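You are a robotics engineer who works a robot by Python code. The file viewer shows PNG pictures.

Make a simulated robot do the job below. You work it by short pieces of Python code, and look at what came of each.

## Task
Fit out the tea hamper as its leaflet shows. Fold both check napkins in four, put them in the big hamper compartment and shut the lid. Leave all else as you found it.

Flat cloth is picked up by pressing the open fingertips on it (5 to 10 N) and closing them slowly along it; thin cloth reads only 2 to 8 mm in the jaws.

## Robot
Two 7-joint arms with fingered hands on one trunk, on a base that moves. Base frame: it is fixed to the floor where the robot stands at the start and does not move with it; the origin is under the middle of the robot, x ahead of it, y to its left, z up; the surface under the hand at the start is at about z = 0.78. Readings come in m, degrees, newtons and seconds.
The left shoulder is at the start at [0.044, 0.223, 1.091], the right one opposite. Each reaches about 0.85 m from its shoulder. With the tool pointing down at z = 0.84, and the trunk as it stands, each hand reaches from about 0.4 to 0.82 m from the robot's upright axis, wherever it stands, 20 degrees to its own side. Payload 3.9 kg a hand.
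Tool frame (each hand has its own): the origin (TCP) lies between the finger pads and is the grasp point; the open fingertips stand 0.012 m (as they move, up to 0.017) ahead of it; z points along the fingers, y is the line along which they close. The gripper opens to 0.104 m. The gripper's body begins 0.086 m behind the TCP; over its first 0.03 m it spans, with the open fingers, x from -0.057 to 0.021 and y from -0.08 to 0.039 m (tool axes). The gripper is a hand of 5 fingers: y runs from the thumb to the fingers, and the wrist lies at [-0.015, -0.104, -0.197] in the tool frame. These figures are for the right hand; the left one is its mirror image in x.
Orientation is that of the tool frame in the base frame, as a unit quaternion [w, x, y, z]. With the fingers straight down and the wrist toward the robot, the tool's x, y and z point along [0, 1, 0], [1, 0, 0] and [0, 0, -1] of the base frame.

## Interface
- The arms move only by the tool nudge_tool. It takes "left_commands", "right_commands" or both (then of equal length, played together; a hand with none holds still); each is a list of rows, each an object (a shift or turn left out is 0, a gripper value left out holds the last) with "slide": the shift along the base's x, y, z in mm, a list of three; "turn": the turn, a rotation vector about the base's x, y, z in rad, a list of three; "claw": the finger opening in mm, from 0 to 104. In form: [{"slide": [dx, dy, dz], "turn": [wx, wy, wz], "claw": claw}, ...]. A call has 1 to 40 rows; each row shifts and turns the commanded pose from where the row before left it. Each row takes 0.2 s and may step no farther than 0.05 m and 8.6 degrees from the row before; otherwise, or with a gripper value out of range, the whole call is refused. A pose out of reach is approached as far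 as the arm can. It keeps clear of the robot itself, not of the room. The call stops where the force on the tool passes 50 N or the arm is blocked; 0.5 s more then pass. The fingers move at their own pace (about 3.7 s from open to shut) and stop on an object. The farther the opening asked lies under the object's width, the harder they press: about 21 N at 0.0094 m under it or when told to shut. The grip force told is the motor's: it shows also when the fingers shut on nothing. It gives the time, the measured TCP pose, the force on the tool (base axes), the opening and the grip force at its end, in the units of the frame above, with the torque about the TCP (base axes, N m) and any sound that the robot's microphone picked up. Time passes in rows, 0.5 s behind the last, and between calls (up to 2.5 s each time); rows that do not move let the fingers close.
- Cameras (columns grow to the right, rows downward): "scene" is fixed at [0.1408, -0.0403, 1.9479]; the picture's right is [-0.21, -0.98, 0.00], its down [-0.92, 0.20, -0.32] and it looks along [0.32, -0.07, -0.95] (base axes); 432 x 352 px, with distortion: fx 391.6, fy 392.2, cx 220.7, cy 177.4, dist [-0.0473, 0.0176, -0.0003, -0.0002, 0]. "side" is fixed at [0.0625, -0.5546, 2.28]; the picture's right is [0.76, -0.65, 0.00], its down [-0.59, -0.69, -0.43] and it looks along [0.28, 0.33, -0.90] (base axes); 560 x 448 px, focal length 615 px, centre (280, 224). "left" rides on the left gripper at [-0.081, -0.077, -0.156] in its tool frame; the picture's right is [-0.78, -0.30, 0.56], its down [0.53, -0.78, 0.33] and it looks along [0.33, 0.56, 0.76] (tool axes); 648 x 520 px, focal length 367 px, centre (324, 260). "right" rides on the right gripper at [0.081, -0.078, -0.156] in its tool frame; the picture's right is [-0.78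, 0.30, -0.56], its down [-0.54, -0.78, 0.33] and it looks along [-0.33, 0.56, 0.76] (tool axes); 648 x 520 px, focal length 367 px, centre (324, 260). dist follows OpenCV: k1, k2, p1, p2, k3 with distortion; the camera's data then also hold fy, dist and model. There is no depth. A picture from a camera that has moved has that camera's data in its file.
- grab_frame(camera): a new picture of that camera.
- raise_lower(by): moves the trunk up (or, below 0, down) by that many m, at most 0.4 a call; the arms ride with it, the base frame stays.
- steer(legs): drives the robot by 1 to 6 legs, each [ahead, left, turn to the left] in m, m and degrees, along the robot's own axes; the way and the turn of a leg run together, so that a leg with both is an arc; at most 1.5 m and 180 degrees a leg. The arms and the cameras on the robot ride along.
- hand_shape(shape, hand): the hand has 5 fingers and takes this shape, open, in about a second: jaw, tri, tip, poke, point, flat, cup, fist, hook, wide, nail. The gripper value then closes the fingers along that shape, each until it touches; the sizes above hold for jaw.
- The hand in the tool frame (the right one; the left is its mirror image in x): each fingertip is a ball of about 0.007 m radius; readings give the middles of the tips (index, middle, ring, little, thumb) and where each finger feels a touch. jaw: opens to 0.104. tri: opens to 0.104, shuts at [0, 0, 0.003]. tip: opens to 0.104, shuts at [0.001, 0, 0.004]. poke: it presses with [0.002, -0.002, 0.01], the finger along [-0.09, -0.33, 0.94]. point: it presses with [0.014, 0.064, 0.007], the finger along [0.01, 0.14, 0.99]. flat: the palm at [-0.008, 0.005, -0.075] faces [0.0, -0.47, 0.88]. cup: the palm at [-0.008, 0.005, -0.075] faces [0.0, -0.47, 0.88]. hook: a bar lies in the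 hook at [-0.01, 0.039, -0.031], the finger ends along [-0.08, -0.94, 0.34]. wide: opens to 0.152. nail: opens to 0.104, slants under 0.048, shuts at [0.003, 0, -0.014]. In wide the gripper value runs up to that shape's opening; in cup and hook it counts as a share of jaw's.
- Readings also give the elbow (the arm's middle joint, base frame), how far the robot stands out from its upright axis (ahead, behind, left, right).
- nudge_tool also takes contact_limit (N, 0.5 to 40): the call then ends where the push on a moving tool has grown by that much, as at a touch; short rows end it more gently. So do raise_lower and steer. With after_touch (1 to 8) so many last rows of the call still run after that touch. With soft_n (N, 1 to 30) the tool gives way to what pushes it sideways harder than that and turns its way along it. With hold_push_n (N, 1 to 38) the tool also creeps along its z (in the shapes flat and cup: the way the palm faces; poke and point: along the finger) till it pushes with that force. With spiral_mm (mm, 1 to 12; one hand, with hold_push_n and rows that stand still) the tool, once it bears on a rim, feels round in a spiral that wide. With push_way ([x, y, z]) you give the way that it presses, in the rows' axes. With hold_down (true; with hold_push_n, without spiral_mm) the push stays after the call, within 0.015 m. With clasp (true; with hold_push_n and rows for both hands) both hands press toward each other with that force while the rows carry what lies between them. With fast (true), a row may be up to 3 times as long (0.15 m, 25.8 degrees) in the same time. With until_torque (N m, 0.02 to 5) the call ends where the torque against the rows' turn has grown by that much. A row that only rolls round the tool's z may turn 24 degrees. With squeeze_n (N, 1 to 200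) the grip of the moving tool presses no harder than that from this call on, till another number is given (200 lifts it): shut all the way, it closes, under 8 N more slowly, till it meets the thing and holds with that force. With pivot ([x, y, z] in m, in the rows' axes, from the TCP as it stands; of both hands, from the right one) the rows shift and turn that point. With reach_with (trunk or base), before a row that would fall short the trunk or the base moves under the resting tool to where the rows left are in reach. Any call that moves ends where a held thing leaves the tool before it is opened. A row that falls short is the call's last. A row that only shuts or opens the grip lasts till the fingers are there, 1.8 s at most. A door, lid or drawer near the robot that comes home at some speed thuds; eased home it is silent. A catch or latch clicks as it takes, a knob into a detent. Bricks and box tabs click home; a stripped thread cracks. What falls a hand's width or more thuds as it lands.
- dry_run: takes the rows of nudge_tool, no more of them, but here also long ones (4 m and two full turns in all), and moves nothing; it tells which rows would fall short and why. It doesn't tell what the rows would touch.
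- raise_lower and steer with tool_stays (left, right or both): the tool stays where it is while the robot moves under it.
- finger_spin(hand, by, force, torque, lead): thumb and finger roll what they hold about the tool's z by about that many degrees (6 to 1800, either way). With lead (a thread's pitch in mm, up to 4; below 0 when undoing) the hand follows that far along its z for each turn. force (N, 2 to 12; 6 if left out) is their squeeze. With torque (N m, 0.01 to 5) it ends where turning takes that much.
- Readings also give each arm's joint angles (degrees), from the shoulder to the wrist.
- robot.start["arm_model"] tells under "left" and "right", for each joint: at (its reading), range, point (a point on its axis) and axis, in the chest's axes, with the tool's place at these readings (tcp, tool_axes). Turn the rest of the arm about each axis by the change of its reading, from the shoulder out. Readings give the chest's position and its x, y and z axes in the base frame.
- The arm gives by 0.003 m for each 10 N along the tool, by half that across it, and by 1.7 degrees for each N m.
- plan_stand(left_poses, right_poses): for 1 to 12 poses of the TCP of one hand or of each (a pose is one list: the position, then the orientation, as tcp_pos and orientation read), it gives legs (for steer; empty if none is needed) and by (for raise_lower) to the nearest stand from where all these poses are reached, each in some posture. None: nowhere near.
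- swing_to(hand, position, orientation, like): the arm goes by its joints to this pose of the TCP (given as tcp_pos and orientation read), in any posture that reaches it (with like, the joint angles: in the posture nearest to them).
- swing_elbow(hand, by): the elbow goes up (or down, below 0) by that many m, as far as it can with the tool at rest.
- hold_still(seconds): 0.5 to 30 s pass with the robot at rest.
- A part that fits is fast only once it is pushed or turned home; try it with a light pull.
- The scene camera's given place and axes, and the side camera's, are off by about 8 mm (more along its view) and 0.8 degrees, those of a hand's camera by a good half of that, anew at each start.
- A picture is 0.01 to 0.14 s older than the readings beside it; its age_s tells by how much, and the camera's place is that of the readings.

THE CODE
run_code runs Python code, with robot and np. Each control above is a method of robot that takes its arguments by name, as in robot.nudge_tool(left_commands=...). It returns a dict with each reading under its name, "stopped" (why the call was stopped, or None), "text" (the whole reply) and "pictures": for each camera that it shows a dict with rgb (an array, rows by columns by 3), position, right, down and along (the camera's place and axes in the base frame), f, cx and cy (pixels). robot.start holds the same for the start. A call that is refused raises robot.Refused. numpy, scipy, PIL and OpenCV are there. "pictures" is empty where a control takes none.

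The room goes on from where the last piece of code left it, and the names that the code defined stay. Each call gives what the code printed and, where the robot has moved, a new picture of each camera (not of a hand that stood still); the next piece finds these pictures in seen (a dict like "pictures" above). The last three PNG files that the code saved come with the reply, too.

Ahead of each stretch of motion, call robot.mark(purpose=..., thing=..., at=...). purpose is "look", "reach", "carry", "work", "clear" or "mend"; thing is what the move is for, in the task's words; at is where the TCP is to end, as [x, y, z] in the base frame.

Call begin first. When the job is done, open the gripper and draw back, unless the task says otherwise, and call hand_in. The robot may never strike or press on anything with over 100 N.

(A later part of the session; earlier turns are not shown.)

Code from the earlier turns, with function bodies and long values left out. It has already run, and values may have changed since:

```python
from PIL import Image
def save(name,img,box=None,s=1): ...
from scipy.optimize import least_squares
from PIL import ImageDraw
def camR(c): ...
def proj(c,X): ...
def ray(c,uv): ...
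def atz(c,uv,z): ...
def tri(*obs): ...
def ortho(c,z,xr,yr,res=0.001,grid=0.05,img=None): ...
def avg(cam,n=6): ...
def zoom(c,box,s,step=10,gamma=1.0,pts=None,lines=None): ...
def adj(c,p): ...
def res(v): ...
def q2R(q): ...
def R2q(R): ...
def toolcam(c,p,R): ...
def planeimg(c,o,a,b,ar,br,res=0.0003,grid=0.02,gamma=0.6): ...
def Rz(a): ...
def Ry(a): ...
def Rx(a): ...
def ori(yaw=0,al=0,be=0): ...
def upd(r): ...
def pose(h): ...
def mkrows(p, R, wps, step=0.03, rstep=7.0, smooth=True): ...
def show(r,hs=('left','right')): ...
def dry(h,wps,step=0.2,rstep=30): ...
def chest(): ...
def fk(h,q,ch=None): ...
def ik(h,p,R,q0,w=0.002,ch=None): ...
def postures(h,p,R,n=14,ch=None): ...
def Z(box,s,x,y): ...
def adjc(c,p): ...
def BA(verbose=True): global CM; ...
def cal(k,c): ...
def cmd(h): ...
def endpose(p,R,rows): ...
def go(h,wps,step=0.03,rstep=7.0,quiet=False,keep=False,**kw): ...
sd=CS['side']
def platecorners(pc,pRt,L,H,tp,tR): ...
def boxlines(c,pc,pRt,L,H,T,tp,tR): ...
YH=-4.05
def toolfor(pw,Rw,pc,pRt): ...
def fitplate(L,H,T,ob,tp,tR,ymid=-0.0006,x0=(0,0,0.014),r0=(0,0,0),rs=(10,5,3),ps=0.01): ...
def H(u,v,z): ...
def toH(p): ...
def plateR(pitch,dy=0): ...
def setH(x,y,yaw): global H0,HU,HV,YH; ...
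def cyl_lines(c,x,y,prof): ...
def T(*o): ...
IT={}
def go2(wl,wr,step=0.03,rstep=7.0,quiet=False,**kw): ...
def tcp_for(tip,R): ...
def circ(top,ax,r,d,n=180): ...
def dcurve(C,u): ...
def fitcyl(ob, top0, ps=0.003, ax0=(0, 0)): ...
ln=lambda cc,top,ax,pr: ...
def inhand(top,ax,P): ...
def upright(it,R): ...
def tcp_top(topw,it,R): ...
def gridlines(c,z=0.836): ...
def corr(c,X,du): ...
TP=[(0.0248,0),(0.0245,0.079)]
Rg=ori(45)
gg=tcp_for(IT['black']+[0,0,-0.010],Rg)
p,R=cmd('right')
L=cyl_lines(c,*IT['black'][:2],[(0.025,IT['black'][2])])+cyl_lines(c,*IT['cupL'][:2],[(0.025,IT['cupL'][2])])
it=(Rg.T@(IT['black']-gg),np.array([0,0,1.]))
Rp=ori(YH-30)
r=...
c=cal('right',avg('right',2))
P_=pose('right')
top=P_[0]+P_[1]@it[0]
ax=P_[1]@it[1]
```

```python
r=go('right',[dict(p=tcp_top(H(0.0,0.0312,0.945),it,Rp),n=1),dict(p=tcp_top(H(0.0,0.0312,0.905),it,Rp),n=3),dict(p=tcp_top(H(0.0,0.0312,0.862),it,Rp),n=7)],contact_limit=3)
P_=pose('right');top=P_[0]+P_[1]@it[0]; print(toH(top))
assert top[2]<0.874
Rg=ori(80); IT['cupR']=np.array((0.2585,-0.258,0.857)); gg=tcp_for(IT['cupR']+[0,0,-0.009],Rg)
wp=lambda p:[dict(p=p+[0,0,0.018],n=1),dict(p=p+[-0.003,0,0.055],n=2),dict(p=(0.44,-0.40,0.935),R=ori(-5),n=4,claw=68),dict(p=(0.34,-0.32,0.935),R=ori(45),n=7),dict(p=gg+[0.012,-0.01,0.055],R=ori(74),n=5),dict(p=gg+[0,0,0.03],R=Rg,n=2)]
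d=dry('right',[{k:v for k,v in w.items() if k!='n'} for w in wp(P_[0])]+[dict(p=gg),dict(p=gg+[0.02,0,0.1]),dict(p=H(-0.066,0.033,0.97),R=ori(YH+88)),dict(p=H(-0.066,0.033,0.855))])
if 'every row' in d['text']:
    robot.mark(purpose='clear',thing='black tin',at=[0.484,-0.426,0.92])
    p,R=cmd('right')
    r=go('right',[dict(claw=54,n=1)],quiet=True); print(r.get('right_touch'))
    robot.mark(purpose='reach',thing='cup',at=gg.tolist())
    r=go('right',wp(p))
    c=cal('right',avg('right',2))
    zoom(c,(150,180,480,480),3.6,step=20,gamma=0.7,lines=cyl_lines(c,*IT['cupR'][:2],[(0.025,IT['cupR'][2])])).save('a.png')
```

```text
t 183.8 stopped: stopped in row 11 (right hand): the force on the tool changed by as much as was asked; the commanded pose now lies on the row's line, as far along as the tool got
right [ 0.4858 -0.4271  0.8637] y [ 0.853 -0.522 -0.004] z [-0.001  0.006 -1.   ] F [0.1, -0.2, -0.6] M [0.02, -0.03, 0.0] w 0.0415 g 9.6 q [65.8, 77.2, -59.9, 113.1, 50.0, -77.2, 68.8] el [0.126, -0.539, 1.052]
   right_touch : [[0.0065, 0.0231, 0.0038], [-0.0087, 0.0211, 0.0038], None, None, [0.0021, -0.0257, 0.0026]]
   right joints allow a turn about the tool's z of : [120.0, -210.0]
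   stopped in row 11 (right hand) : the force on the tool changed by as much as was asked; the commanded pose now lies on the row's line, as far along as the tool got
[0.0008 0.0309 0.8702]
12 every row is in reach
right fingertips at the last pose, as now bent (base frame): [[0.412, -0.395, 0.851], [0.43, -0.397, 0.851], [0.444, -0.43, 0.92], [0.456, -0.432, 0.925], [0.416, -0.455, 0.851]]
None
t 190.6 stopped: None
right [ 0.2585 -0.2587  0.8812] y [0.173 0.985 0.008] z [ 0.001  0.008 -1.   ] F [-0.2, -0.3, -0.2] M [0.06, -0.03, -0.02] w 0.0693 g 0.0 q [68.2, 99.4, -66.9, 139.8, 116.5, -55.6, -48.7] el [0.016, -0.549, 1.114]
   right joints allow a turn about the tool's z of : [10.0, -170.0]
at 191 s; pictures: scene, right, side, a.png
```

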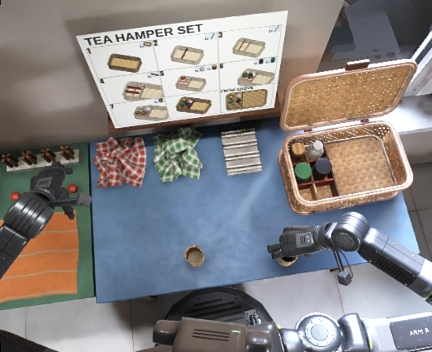

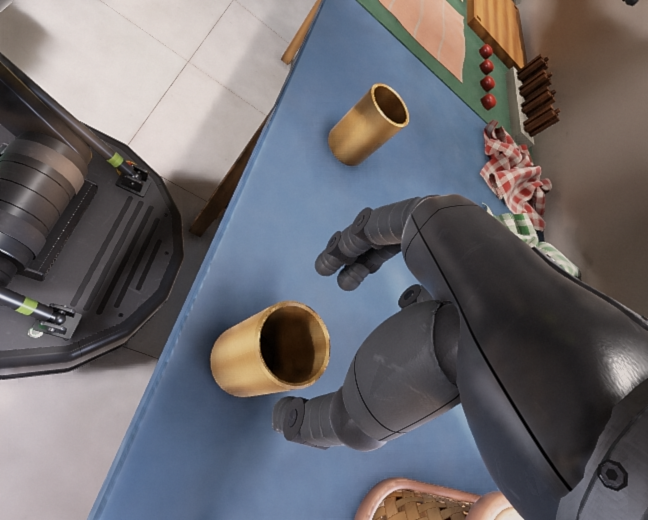

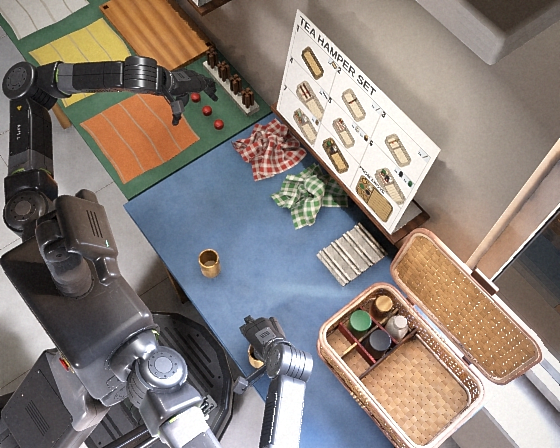

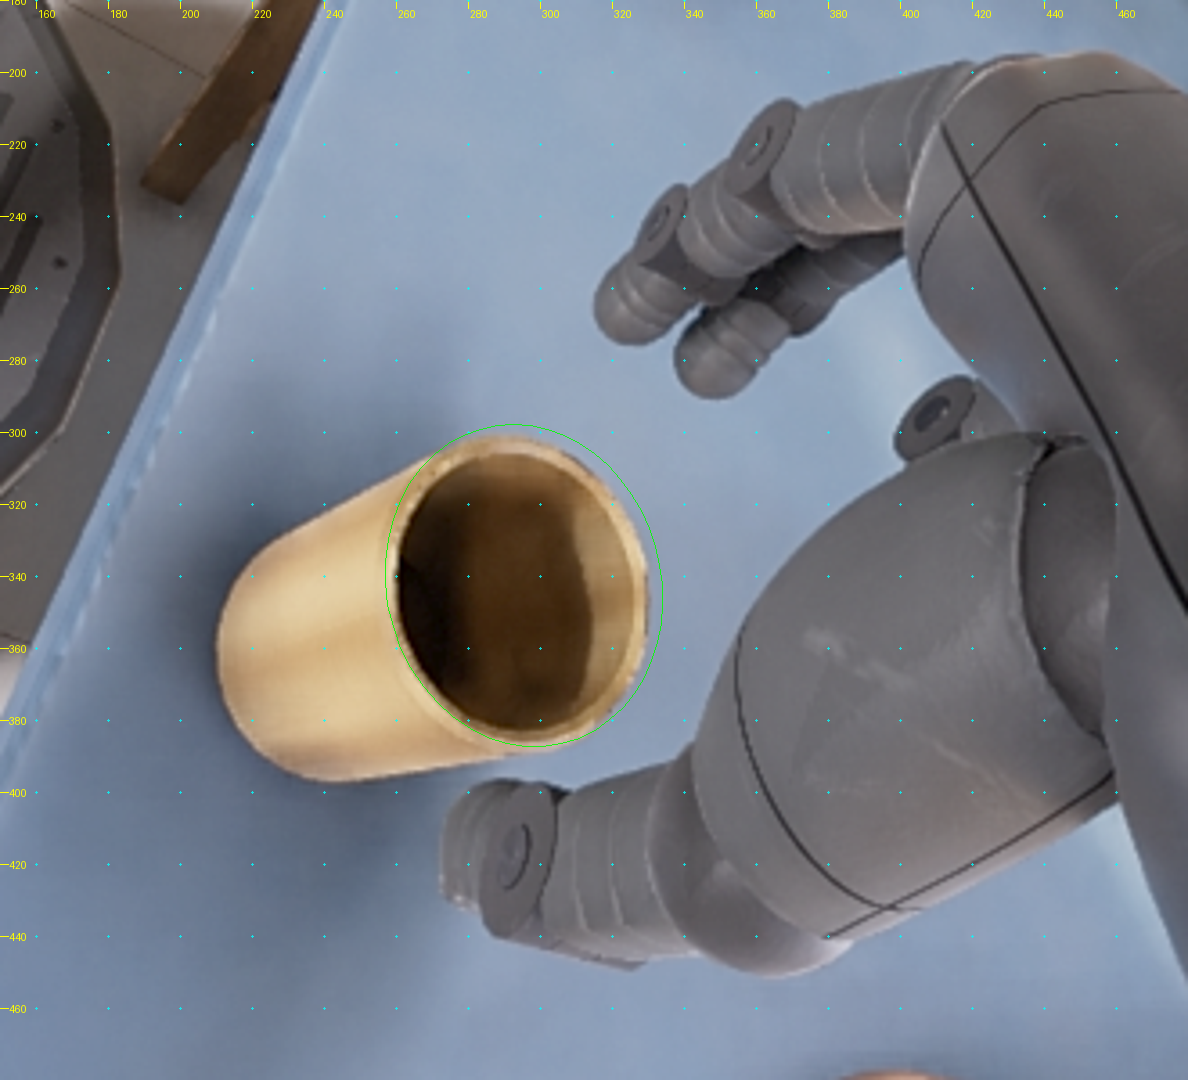

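```python
robot.mark(purpose='reach',thing='gold cup',at=[float(x) for x in gg])
r=go('right',[dict(p=gg,step=0.015)],contact_limit=4)
if not r.get('stopped'):
    r=go('right',[dict(claw=0,n=1)],squeeze_n=10)
    print(r['text'])
```

```text
t 192.2 stopped: None
right [ 0.2588 -0.2591  0.8513] y [0.175 0.984 0.01 ] z [-0.001  0.01  -1.   ] F [0.0, -0.5, 0.0] M [0.06, -0.01, 0.0] w 0.0693 g 0.0 q [64.5, 98.4, -70.6, 139.1, 112.2, -51.0, -50.6] el [0.023, -0.55, 1.111]
   right joints allow a turn about the tool's z of : [10.0, -170.0]
t 194.4 stopped: None
right [ 0.2588 -0.2591  0.8513] y [0.175 0.984 0.01 ] z [-0.001  0.01  -1.   ] F [-0.1, -0.4, -0.2] M [0.06, -0.01, 0.0] w 0.0402 g 10.0 q [64.5, 98.4, -70.6, 139.1, 112.2, -51.0, -50.6] el [0.023, -0.55, 1.111]
   left_mean force : [-0.52, -0.17, 0.39]
   right_mean force : [-0.12, -0.34, -0.06]
   right_touch : [[0.008, 0.0218, 0.004], [-0.0071, 0.0213, 0.0049], None, None, [0.0007, -0.0268, 0.0035]]
   right joints allow a turn about the tool's z of : [10.0, -170.0]
clock: 194.4
left_tcp_pos: [0.4984, 0.2704, 1.0215]
left_orientation: [-0.002, 0.708, 0.706, -0.001]
left_wrist_force: [-0.6, -0.1, 0.6]
left_mean force: [-0.52, -0.17, 0.39]
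left_moment: [0.02, -0.04, 0.01]
left_width: 0.1037
left_grasp_force: 0.1
left_shape: jaw
left_fingertips: [[-0.0054, 0.058, 0.003], [0.0109, 0.0584, 0.0038], [0.0278, 0.0601, -0.0004], [0.0424, 0.0565, -0.0189], [-0.0001, -0.0599, 0.0017]]
left_joint angles: [102.1, 62.0, -71.6, 113.7, 73.0, -86.8, 49.7]
left_elbow: [0.213, 0.503, 1.112]
right_tcp_pos: [0.2588, -0.2591, 0.8513]
right_orientation: [-0.001, 0.088, 0.996, 0.005]
right_wrist_force: [-0.1, -0.4, -0.2]
right_mean force: [-0.12, -0.34, -0.06]
right_moment: [0.06, -0.01, 0.0]
right_width: 0.0402
right_grasp_force: 10.0
right_shape: tri
right_fingertips: [[0.0088, 0.026, 0.0036], [-0.0075, 0.0252, 0.0049], [-0.0247, -0.0074, -0.0602], [-0.0356, -0.0076, -0.0672], [0.0007, -0.0316, 0.0032]]
right_touch: [[0.008, 0.0218, 0.004], [-0.0071, 0.0213, 0.0049], -, -, [0.0007, -0.0268, 0.0035]]
right_joint angles: [64.5, 98.4, -70.6, 139.1, 112.2, -51.0, -50.6]
right_elbow: [0.023, -0.55, 1.111]
right joints allow a turn about the tool's z of: [10.0, -170.0]
trunk travel left (down, up): [-0.21, 0.181]
robot x, y, heading: [-0.0006, -0.0012, -0.1]
stands out: [0.58, 0.41, 0.58, 0.62]
chest position: [0.0045, -0.0003, 1.0942]
chest axes: [[0.993, 0.0001, -0.1179], [0.0, 1.0, 0.0003], [0.1179, -0.0003, 0.993]]
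at 194 s; pictures: scene, right, side
```

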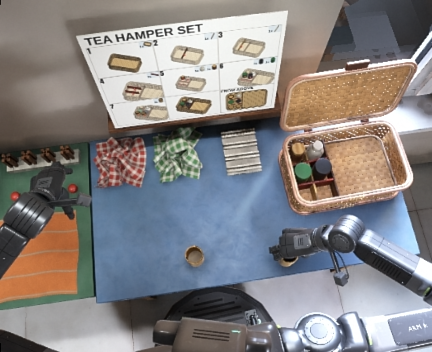

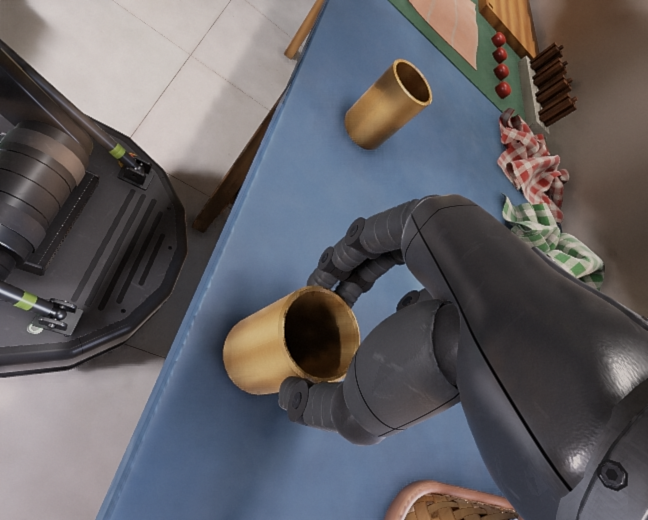

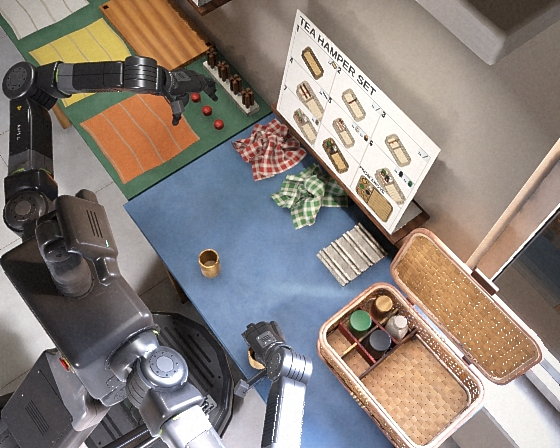

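```python
P=pose('right')
# centre from the three touches
tt=np.array([[0.008,0.0218],[-0.0071,0.0213],[0.0007,-0.0268]])
s=least_squares(lambda v:np.linalg.norm(tt-v[:2],axis=1)-v[2],[0,0,0.025]); print(s.x)
it=(np.array([s.x[0],s.x[1],-0.0052]),P[1].T@np.array([0,0,-1.]))
Rp=ori(YH+88)
tgt=H(-0.0665,0.035,0.974)
p1=tcp_top(tgt,it,Rp); print(p1)
robot.mark(purpose='carry',thing='gold cup',at=[float(x) for x in tcp_top(H(-0.0665,0.035,0.864),it,Rp)])
r=go('right',[dict(p=gg+[0.004,-0.004,0.03],n=2),dict(p=[0.29,-0.30,0.955],R=ori(82),step=0.03),dict(p=[0.34,-0.35,p1[2]+0.004],R=ori(84)),dict(p=p1,R=Rp,step=0.025)])
c=cal('right',avg('right',4)); P=pose('right')
top=P[0]+P[1]@it[0]; ax=P[1]@it[1]
zoom(c,(150,180,450,480),3,step=20,gamma=0.8,lines=ln(c,top,ax,[(0.0248,0),(0.0245,0.075)])+gridlines(c)+[proj(c,circ(H(-0.0665,0.035,0.836),ax,0.0248,0))]).save('a.png')
```

```text
[ 0.0012 -0.002   0.0248]
[ 0.42   -0.4194  0.9688]
t 198.2 stopped: None
right [ 0.4206 -0.4203  0.9684] y [0.064 0.998 0.004] z [-0.002  0.004 -1.   ] F [-0.3, -0.2, -0.8] M [0.06, -0.04, -0.03] w 0.04 g 9.7 q [79.8, 75.6, -54.6, 84.1, 120.7, -98.9, -71.1] el [0.14, -0.536, 1.073]
   right_touch : [[0.008, 0.0213, 0.0041], [-0.0066, 0.0209, 0.0043], None, None, [0.0007, -0.0278, 0.0026]]
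   right joints allow a turn about the tool's z of : [150.0, -100.0]
at 198 s; pictures: scene, right, side, a.png
```

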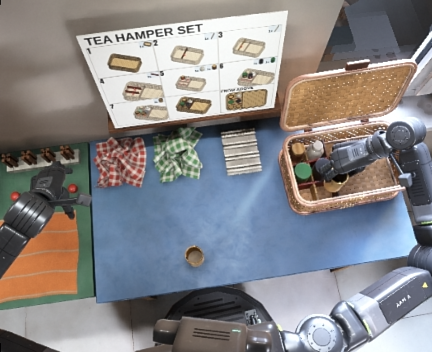

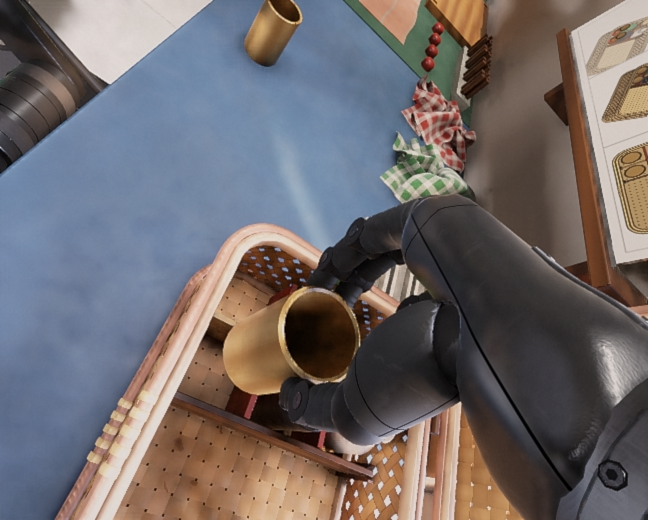

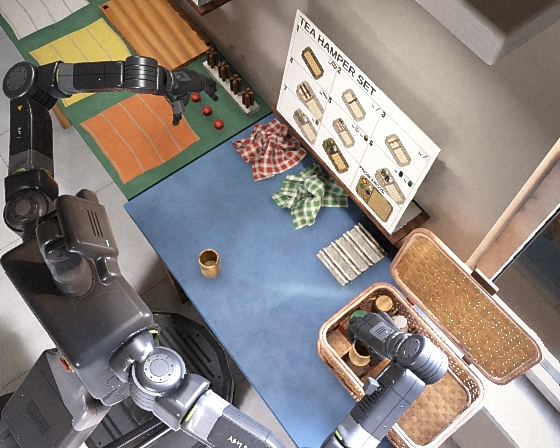

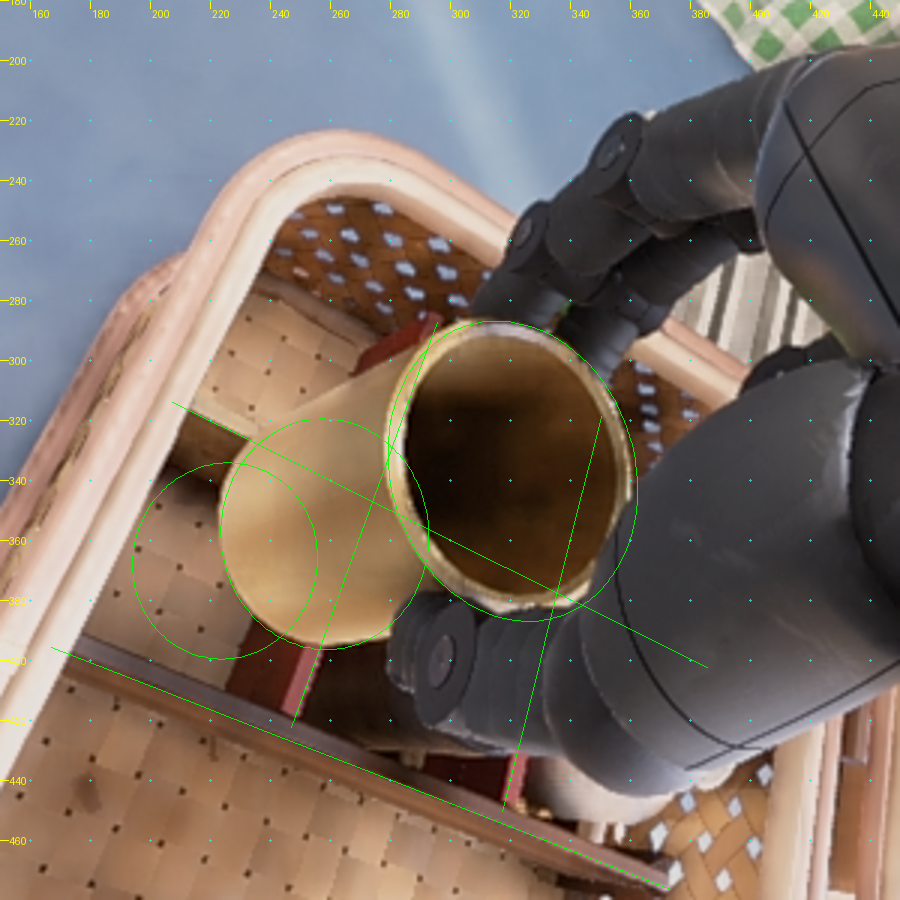

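```python
tg=lambda z:tcp_top(H(-0.067,0.035,z),it,Rp)
r=go('right',[dict(p=tg(0.925),step=0.025)],quiet=True)
r=go('right',[dict(p=tg(0.872),step=0.02),dict(p=tg(0.858),step=0.004)],contact_limit=3)
P=pose('right'); print(P[0]+P[1]@it[0])
```

```text
t 202.5 stopped: stopped in row 7 (right hand): the force on the tool changed by as much as was asked; the commanded pose now lies on the row's line, as far along as the tool got
right [ 0.4197 -0.4205  0.8594] y [0.064 0.998 0.004] z [-0.004  0.004 -1.   ] F [-0.3, -0.5, -0.7] M [0.15, -0.04, -0.03] w 0.04 g 10.4 q [65.7, 77.4, -58.0, 85.6, 120.1, -84.9, -81.3] el [0.125, -0.539, 1.054]
   right_touch : [[0.0073, 0.0206, 0.0034], [-0.0066, 0.0212, 0.0042], None, None, [0.0007, -0.0279, 0.0034]]
   right joints allow a turn about the tool's z of : [220.0, -110.0]
   stopped in row 7 (right hand) : the force on the tool changed by as much as was asked; the commanded pose now lies on the row's line, as far along as the tool got
[ 0.4184 -0.4225  0.8646]
at 202 s; pictures: scene, right, side
```

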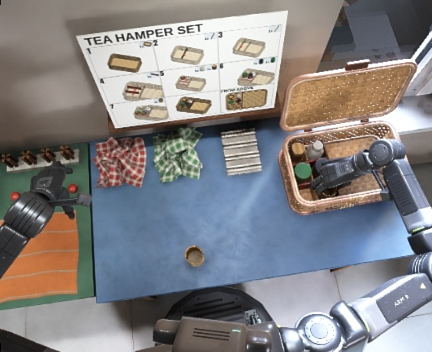

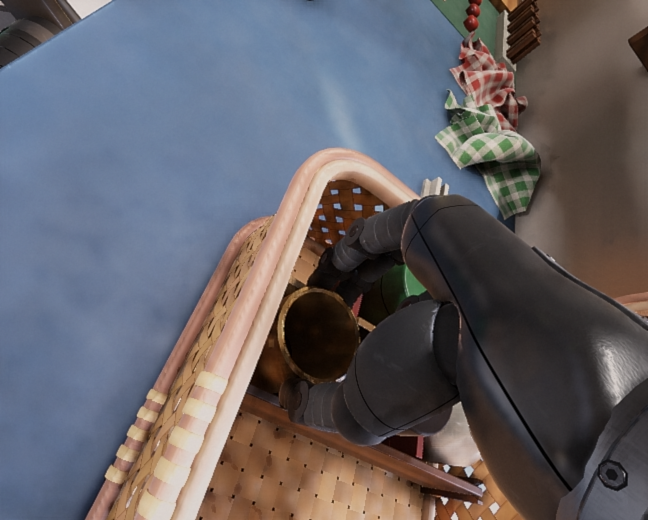

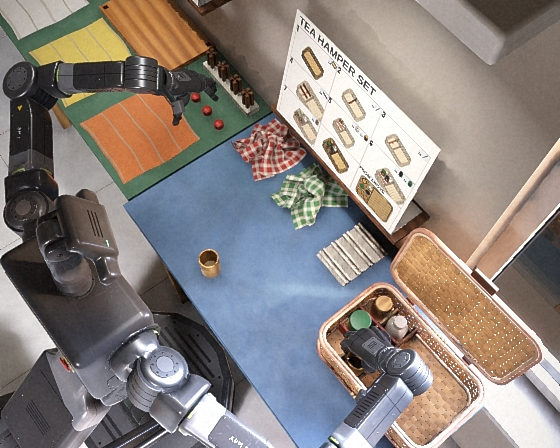

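```python
robot.mark(purpose='clear',thing='gold cup',at=[0.42,-0.42,0.93])
p0=cmd('right')[0]
r=go('right',[dict(p=p0+[0,0,-0.001],n=1),dict(claw=52,n=1)],quiet=True)
r=go('right',[dict(p=p0+[0,0,0.02],n=2),dict(p=p0+[0,0,0.06],n=2)],contact_limit=5) if False else go('right',[dict(p=p0+[0,0,0.02],n=2),dict(p=p0+[0,0,0.06],n=2)])
c=cal('right',avg('right',4))
zoom(c,(150,180,450,480),3,step=20,gamma=0.8,lines=ln(c,H(-0.067,0.035,0.863),np.array([0,0,-1.]),[(0.0248,0)])+gridlines(c)).save('a.png')
```

```text
t 205.4 stopped: None
right [ 0.4198 -0.4196  0.9193] y [0.064 0.998 0.004] z [-0.002  0.004 -1.   ] F [-0.3, -0.1, -0.7] M [0.07, -0.05, -0.04] w 0.053 g 0.1 q [71.3, 77.0, -53.9, 85.8, 120.1, -92.6, -75.4] el [0.13, -0.539, 1.063]
   right joints allow a turn about the tool's z of : [160.0, -110.0]
at 205 s; pictures: scene, right, side, a.png
```

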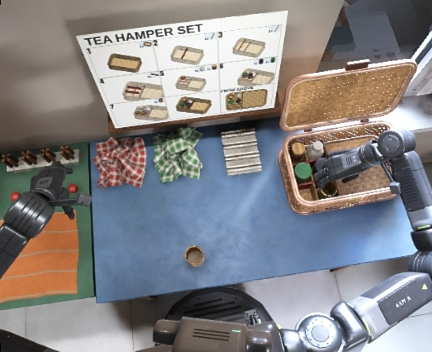

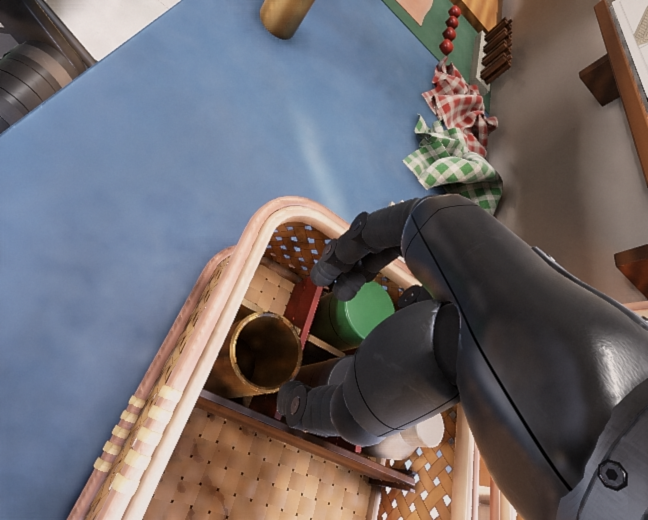

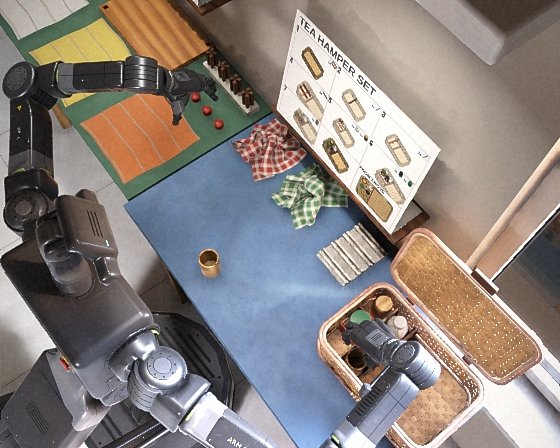

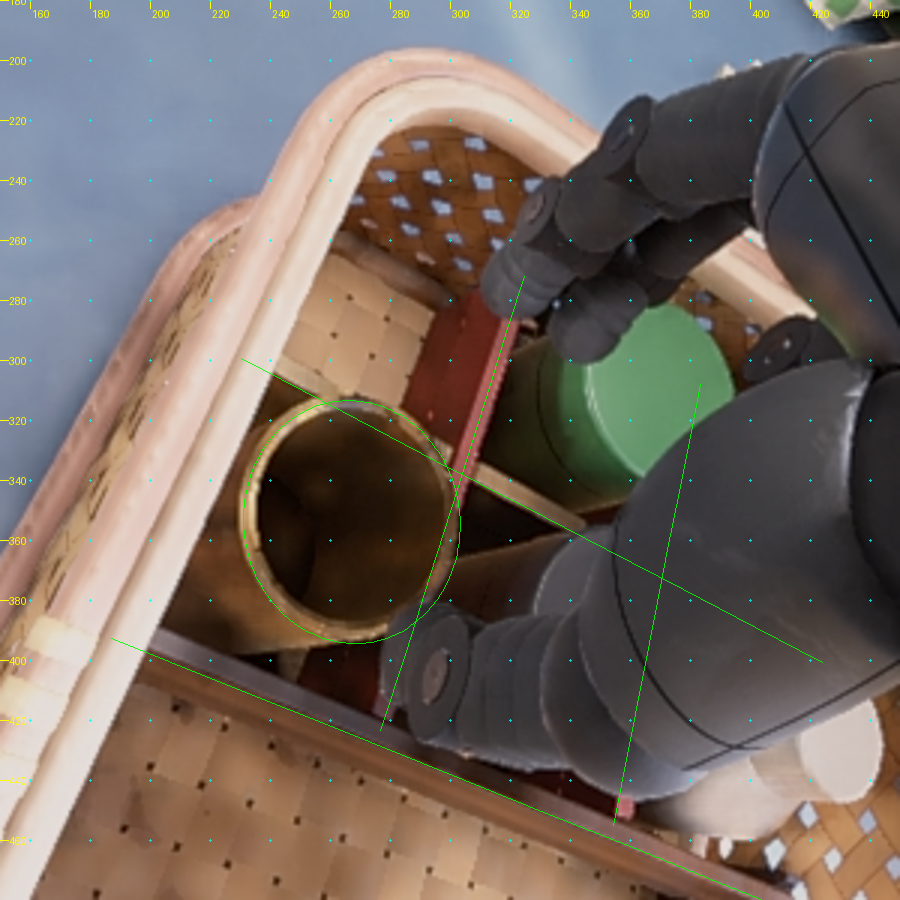

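```python
cL=np.array([0.3101,-0.002,0.8565])
Rq=ori(YH-45)
pq=H(-0.067,0.097,0.86)+Rq[:,1]*0.023
for yw in (35,50,65):
    Rg=ori(yw); gg=cL+Rg[:,1]*0.023+[0,0,-0.009]
    rows=mkrows(*pose('right'),[dict(p=[0.40,-0.33,0.93],R=ori(80)),dict(p=gg+[0,0,0.04],R=Rg),dict(p=gg),dict(p=gg+[0.03,-0.03,0.08]),dict(p=pq+[0,0,0.11],R=Rq),dict(p=pq)],0.2,30)
    r=robot.dry_run(right_commands=rows); print(yw,len(rows),r['text'][:600])
```

```text
35 9 every row is in reach
right fingertips at the last pose, as now bent (base frame): [[0.465, -0.394, 0.856], [0.453, -0.407, 0.856], [0.413, -0.389, 0.915], [0.403, -0.397, 0.922], [0.412, -0.351, 0.857]]
50 10 every row is in reach
right fingertips at the last pose, as now bent (base frame): [[0.465, -0.394, 0.856], [0.453, -0.407, 0.856], [0.413, -0.389, 0.915], [0.403, -0.396, 0.922], [0.412, -0.351, 0.857]]
65 10 every row is in reach
right fingertips at the last pose, as now bent (base frame): [[0.465, -0.394, 0.856], [0.453, -0.407, 0.856], [0.412, -0.389, 0.915], [0.403, -0.396, 0.922], [0.412, -0.351, 0.857]]
at 205 s; pictures: scene, side
```

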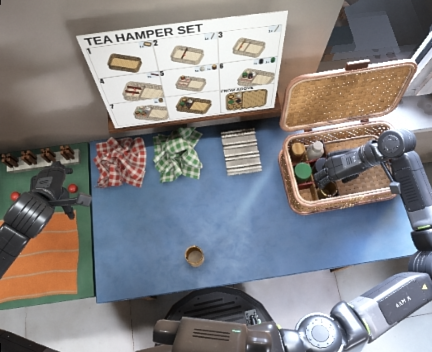

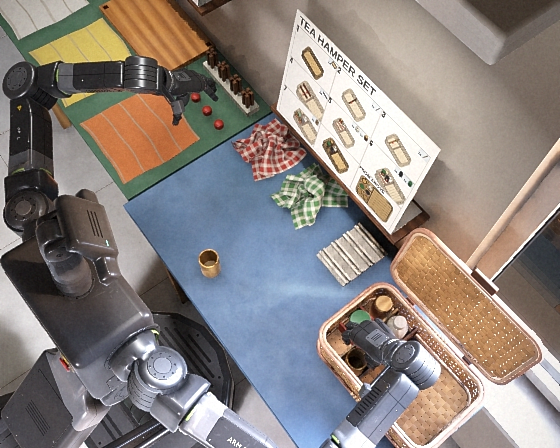

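```python
Rg=ori(50); gg=cL+Rg[:,1]*0.0232+[0,0,-0.009]
robot.mark(purpose='reach',thing='second gold cup',at=[float(x) for x in gg])
r=go('right',[dict(p=[0.405,-0.34,0.935],R=ori(80),claw=22,step=0.035),dict(p=gg+[0.005,-0.05,0.06],R=ori(55),step=0.04),dict(p=gg+[0,0,0.03],R=Rg,step=0.025)])
print(r['text'].split('right_fingertips')[1].split('\n')[0])
c=cal('right',avg('right',4))
zoom(c,(150,200,450,500),3,step=20,gamma=0.8,lines=ln(c,cL,np.array([0,0,-1.]),[(0.0248,0),(0.0245,0.075)])).save('a.png')
```

```text
t 209.5 stopped: None
right [0.3256 0.0155 0.8775] y [ 0.639  0.769 -0.002] z [ 0.002 -0.005 -1.   ] F [-0.5, -0.5, -0.4] M [0.09, -0.08, -0.02] w 0.0198 g 0.1 q [76.9, 28.2, -75.0, 136.9, 51.7, -84.0, 52.1] el [0.326, -0.361, 0.994]
   right joints allow a turn about the tool's z of : [100.0, -230.0]
: [[0.0092, 0.0185, 0.0042], [-0.0084, 0.0188, 0.0051], [-0.0247, -0.0073, -0.0557], [-0.0358, -0.0083, -0.0619], [-0.0005, -0.0192, 0.0031]]
at 210 s; pictures: scene, right, side, a.png
```

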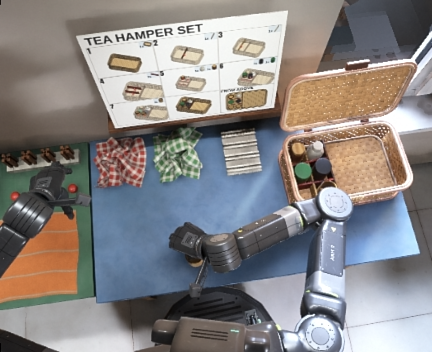

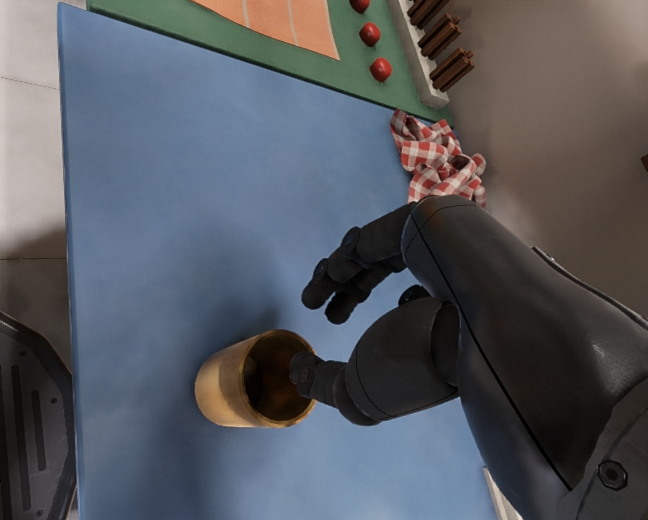

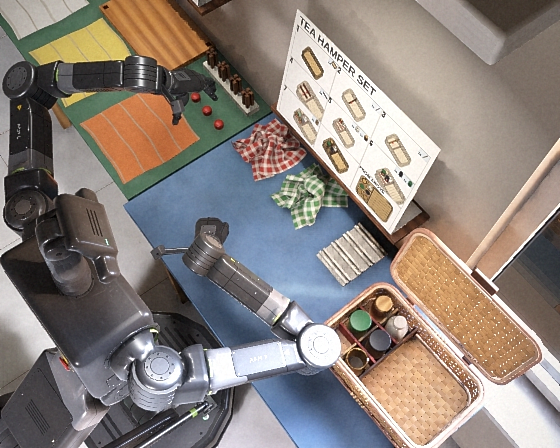

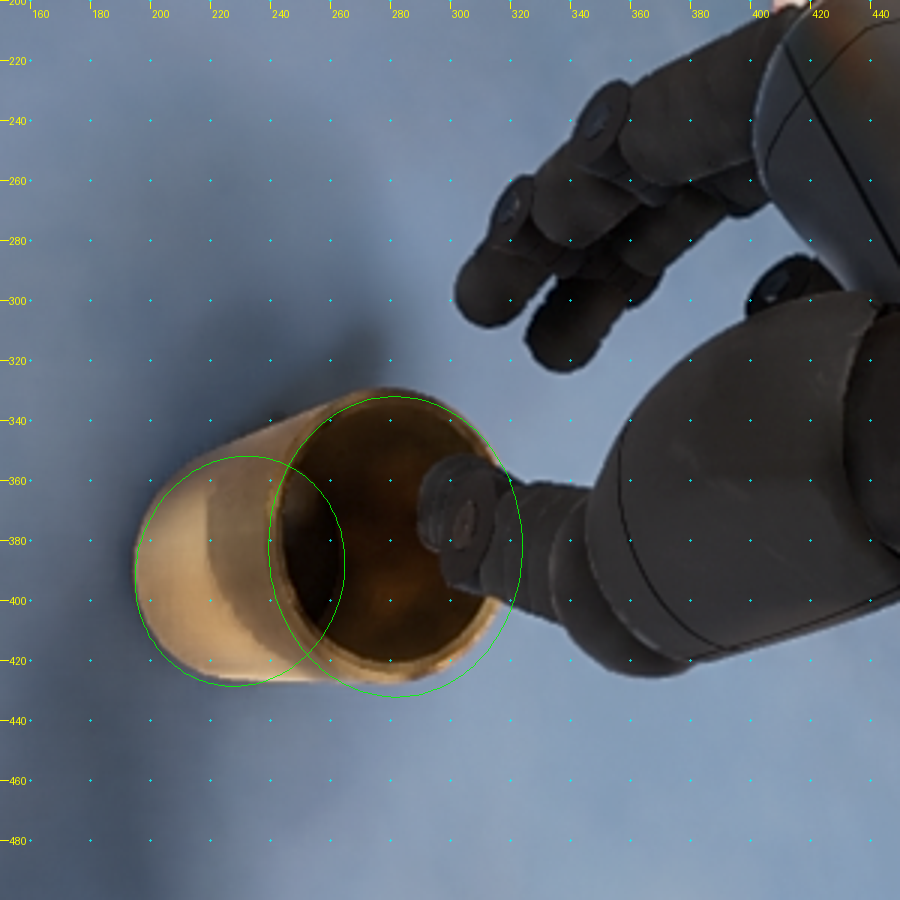

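```python
cL=cL+Rg[:,1]*0.0017-Rg[:,0]*0.0003
gg=cL+Rg[:,1]*0.0225+[0,0,-0.009]
r=go('right',[dict(p=gg,step=0.015)],contact_limit=4)
if not r.get('stopped'):
    r=go('right',[dict(claw=0,n=1)],squeeze_n=10)
    print(r['text'].split('right_fingertips')[1].split('\n')[0])
```

```text
t 211.2 stopped: None
right [0.326  0.0158 0.8475] y [ 0.639  0.769 -0.004] z [ 0.002 -0.007 -1.   ] F [-0.5, -0.6, -0.4] M [0.11, -0.08, -0.03] w 0.0198 g 0.0 q [73.0, 29.0, -78.3, 136.1, 46.1, -81.5, 51.1] el [0.316, -0.365, 0.975]
   right joints allow a turn about the tool's z of : [100.0, -230.0]
t 212.9 stopped: None
right [0.3261 0.0158 0.8477] y [ 0.639  0.769 -0.002] z [ 0.002 -0.005 -1.   ] F [-0.5, -0.6, -0.5] M [0.11, -0.09, -0.03] w 0.0 g 10.2 q [73.0, 29.0, -78.3, 136.1, 46.1, -81.4, 51.1] el [0.316, -0.365, 0.975]
   left_mean force : [-0.59, -0.05, 0.62]
   right_mean force : [-0.53, -0.61, -0.24]
   right_touch : [[0.0085, 0.0003, 0.0027], [-0.0067, -0.0004, 0.003], None, None, [0.0004, -0.0024, 0.0024]]
   right joints allow a turn about the tool's z of : [100.0, -230.0]
: [[0.0089, 0.0053, 0.0047], [-0.0084, 0.0053, 0.0033], [-0.0256, -0.0072, -0.0608], [-0.0363, -0.0089, -0.0666], [-0.0005, -0.0073, 0.0023]]
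at 213 s; pictures: scene, right, side
```

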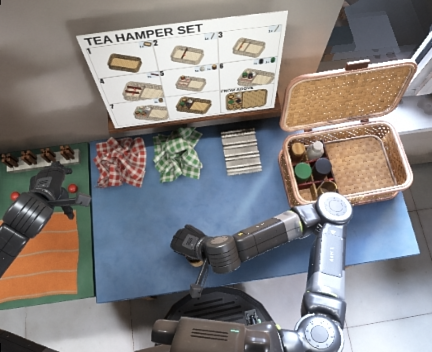

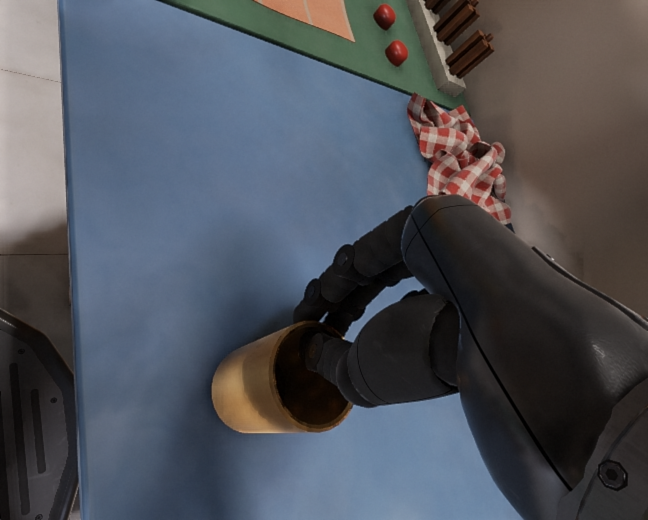

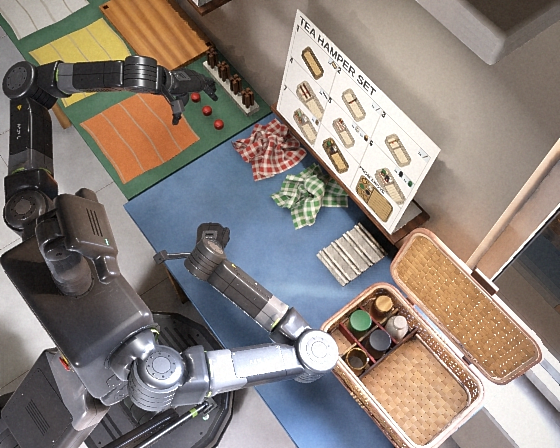

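```python
P=pose('right')
it=(np.array([0.0003,-0.0238,-0.009]),P[1].T@np.array([0,0,-1.]))
c0=cal('right',avg('right',3)); top=P[0]+P[1]@it[0]; ax=P[1]@it[1]
a=zoom(c0,(180,280,380,480),3.5,step=20,gamma=0.7,lines=ln(c0,top,ax,[(0.0248,0),(0.0245,0.075)]))
robot.mark(purpose='carry',thing='second gold cup',at=[float(x) for x in pq])
r=go('right',[dict(p=gg+[0.001,-0.001,0.012],n=2),dict(p=gg+[0.01,-0.012,0.035],R=ori(46),n=2)])
c=cal('right',avg('right',3)); P=pose('right');top=P[0]+P[1]@it[0]; ax=P[1]@it[1]
b=zoom(c,(180,280,380,480),3.5,step=20,gamma=0.7,lines=ln(c,top,ax,[(0.0248,0),(0.0245,0.075)]))
im=Image.new('RGB',(1400,700)); im.paste(a,(0,0)); im.paste(b,(700,0)); im.save('a.png')
```

```text
t 214.2 stopped: None
right [0.3357 0.0048 0.8825] y [ 0.689  0.724 -0.003] z [ 0.    -0.004 -1.   ] F [-0.5, -0.3, -0.9] M [0.08, -0.1, -0.04] w 0.0 g 10.3 q [76.9, 29.5, -73.4, 136.9, 52.0, -85.7, 53.8] el [0.323, -0.368, 0.996]
   right_touch : [[0.0085, 0.0007, 0.0033], [-0.0073, -0.0006, 0.0025], None, None, [0.0007, -0.0017, 0.002]]
   right joints allow a turn about the tool's z of : [100.0, -230.0]
at 214 s; pictures: scene, right, side, a.png
```

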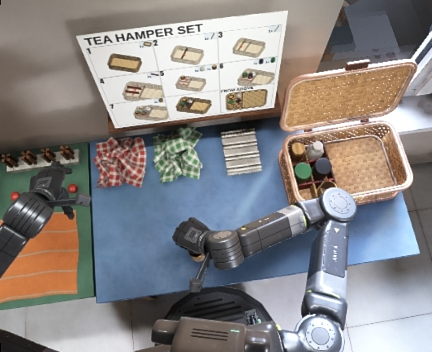

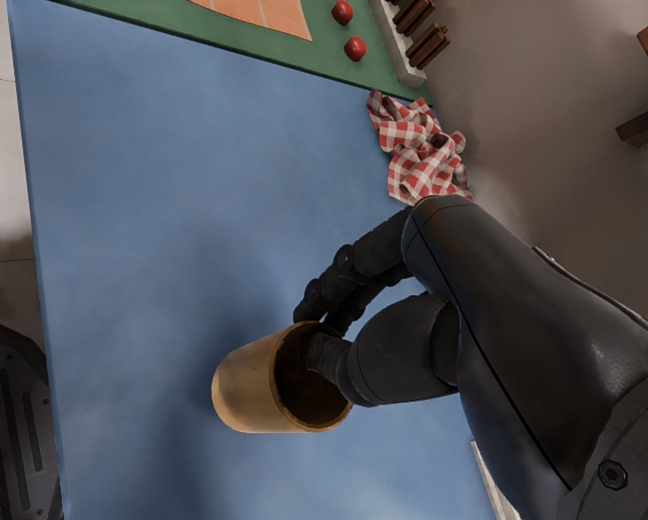

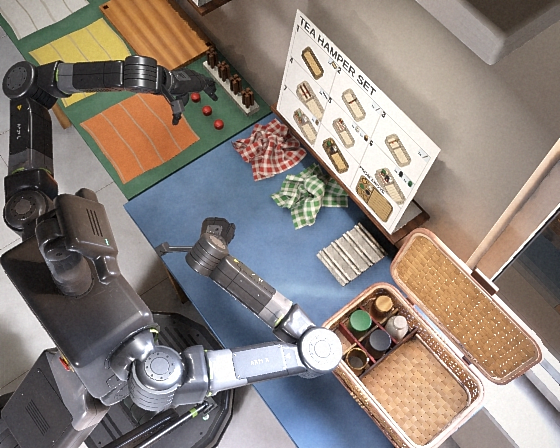

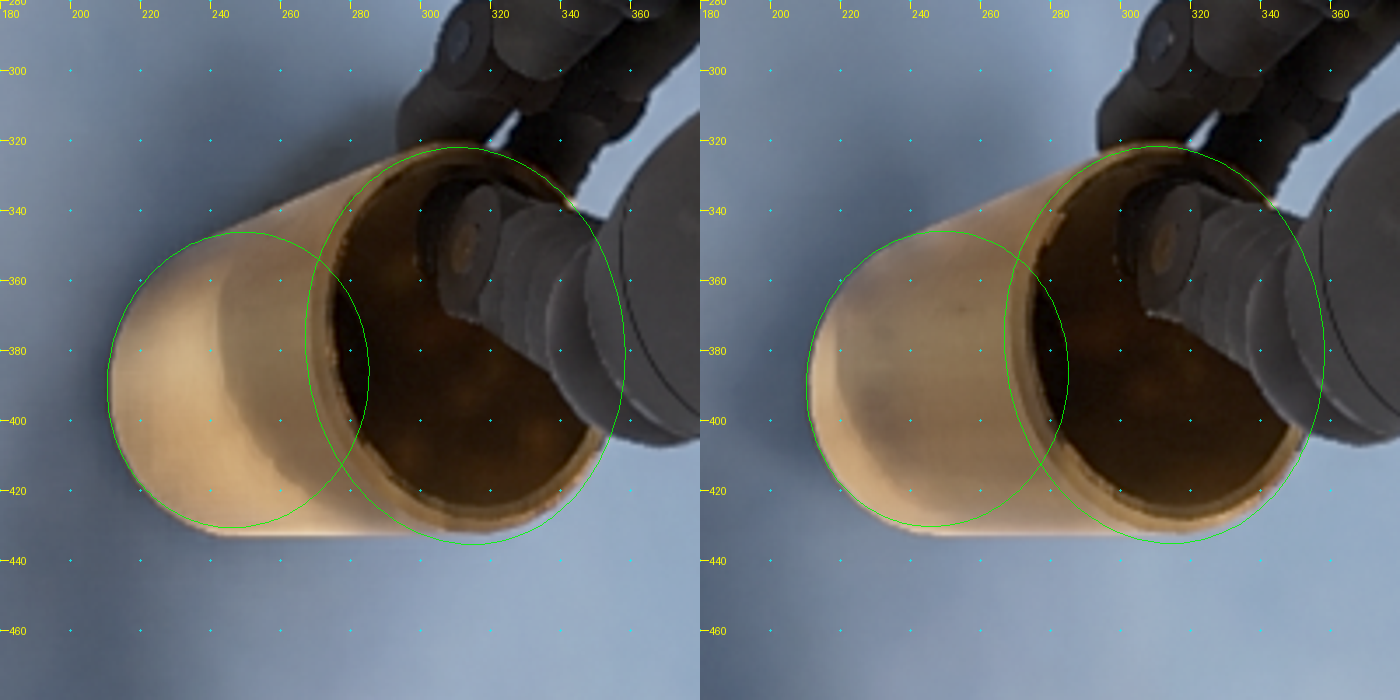

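```python
it=(np.array([0.0,-0.0232,-0.008]),np.array([0,-0.025,1.])/np.linalg.norm([0,-0.025,1.]))
Rq=upright(it,ori(YH-45))
tq=lambda z,u=-0.066,v=0.0975:tcp_top(H(u,v,z),it,Rq)
print(tq(0.975))
r=go('right',[dict(p=[0.385,-0.11,0.945],R=ori(15),step=0.035,rstep=8),dict(p=[0.42,-0.24,0.97],R=ori(-22),step=0.035,rstep=8),dict(p=tq(0.975),R=Rq,step=0.03,rstep=7)])
c=cal('right',avg('right',4)); P=pose('right');top=P[0]+P[1]@it[0]; ax=P[1]@it[1]
zoom(c,(130,230,430,520),3,step=20,gamma=0.8,lines=ln(c,top,ax,[(0.0245,0),(0.0245,0.075)])+gridlines(c)+[proj(c,circ(H(-0.066,0.0975,0.836),ax,0.0248,0))]).save('a.png')
```

```text
[ 0.4368 -0.3759  0.9676]
t 218.2 stopped: None
right [ 0.4367 -0.3758  0.9677] y [ 0.692 -0.722  0.027] z [ 0.017 -0.021 -1.   ] F [-0.5, -0.4, -0.5] M [0.04, -0.07, 0.03] w 0.0 g 9.5 q [89.2, 72.4, -66.3, 125.6, 57.7, -107.6, 88.2] el [0.16, -0.53, 1.084]
   right_touch : [[0.0093, 0.0001, 0.0033], [-0.0063, 0.0011, 0.0035], None, None, [0.0012, -0.0024, 0.0013]]
   right joints allow a turn about the tool's z of : [90.0, -240.0]
at 218 s; pictures: scene, right, side, a.png
```

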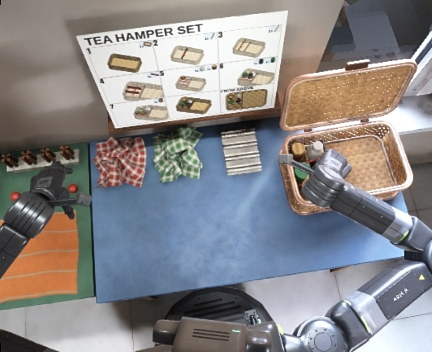

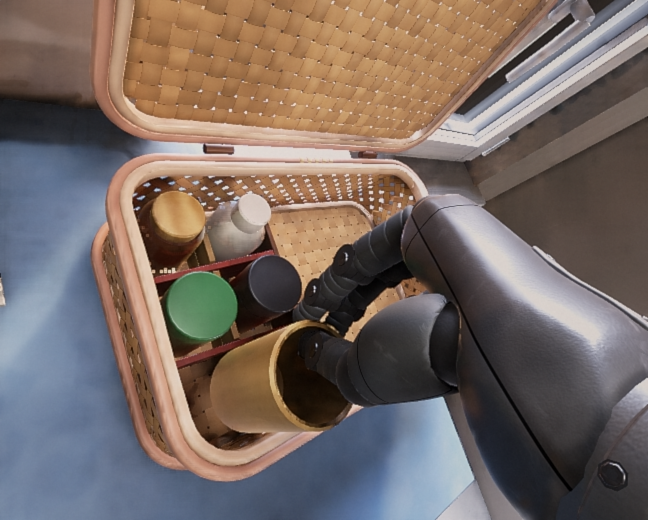

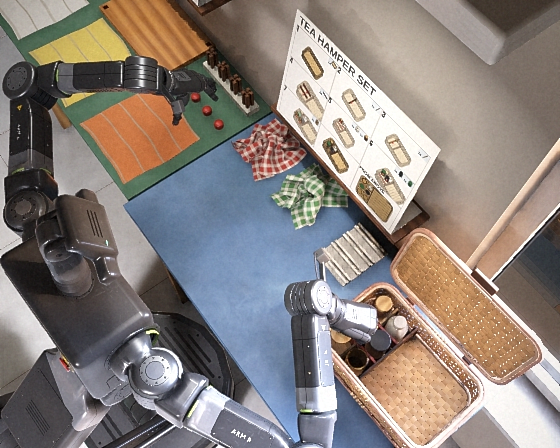

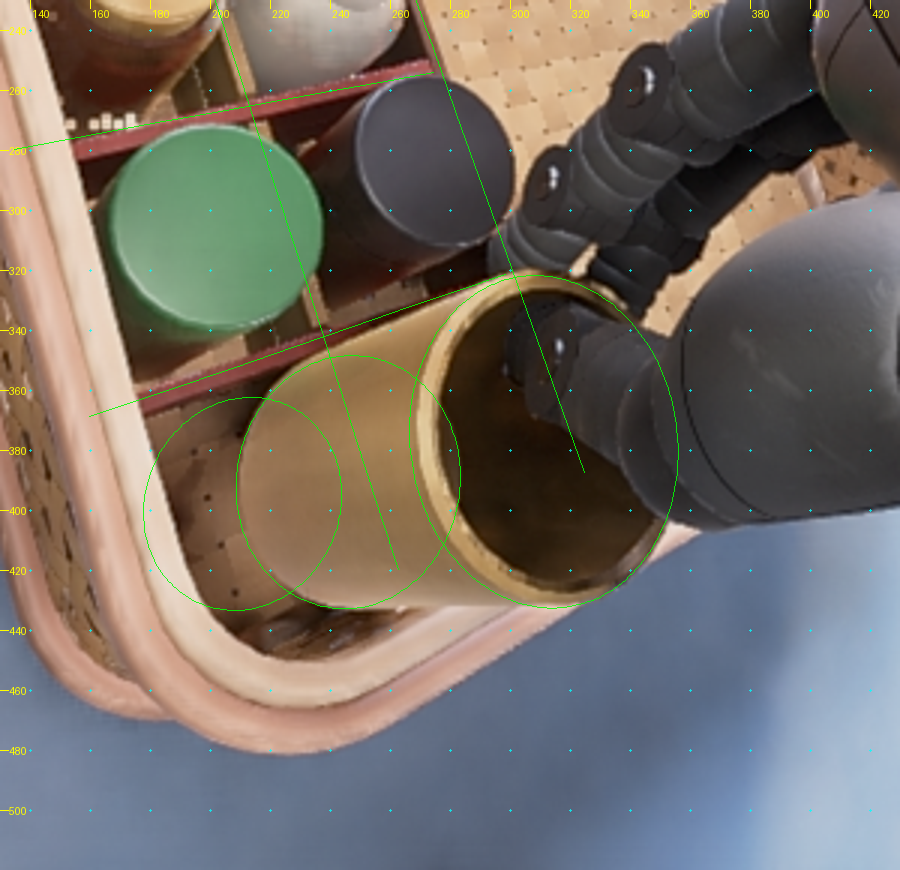

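```python
im=ortho(c,0.880,(0.36,0.52),(-0.46,-0.30),res=0.0002,grid=0.01)
d=ImageDraw.Draw(im)
C=circ(H(-0.066,0.0975,0.88),np.array([0,0,-1.]),0.0248,0)
d.line([((-0.30-p[1])/0.0002,(0.52-p[0])/0.0002) for p in C],fill=(0,255,0))
im2=ortho(c,0.836,(0.36,0.52),(-0.46,-0.30),res=0.0002,grid=0.01)
d=ImageDraw.Draw(im2)
d.line([((-0.30-p[1])/0.0002,(0.52-p[0])/0.0002) for p in C],fill=(0,255,0))
o=Image.new('RGB',(1600,800)); o.paste(im,(0,0)); o.paste(im2,(800,0)); o.save('a.png')
```

```text
at 218 s; pictures: a.png
```

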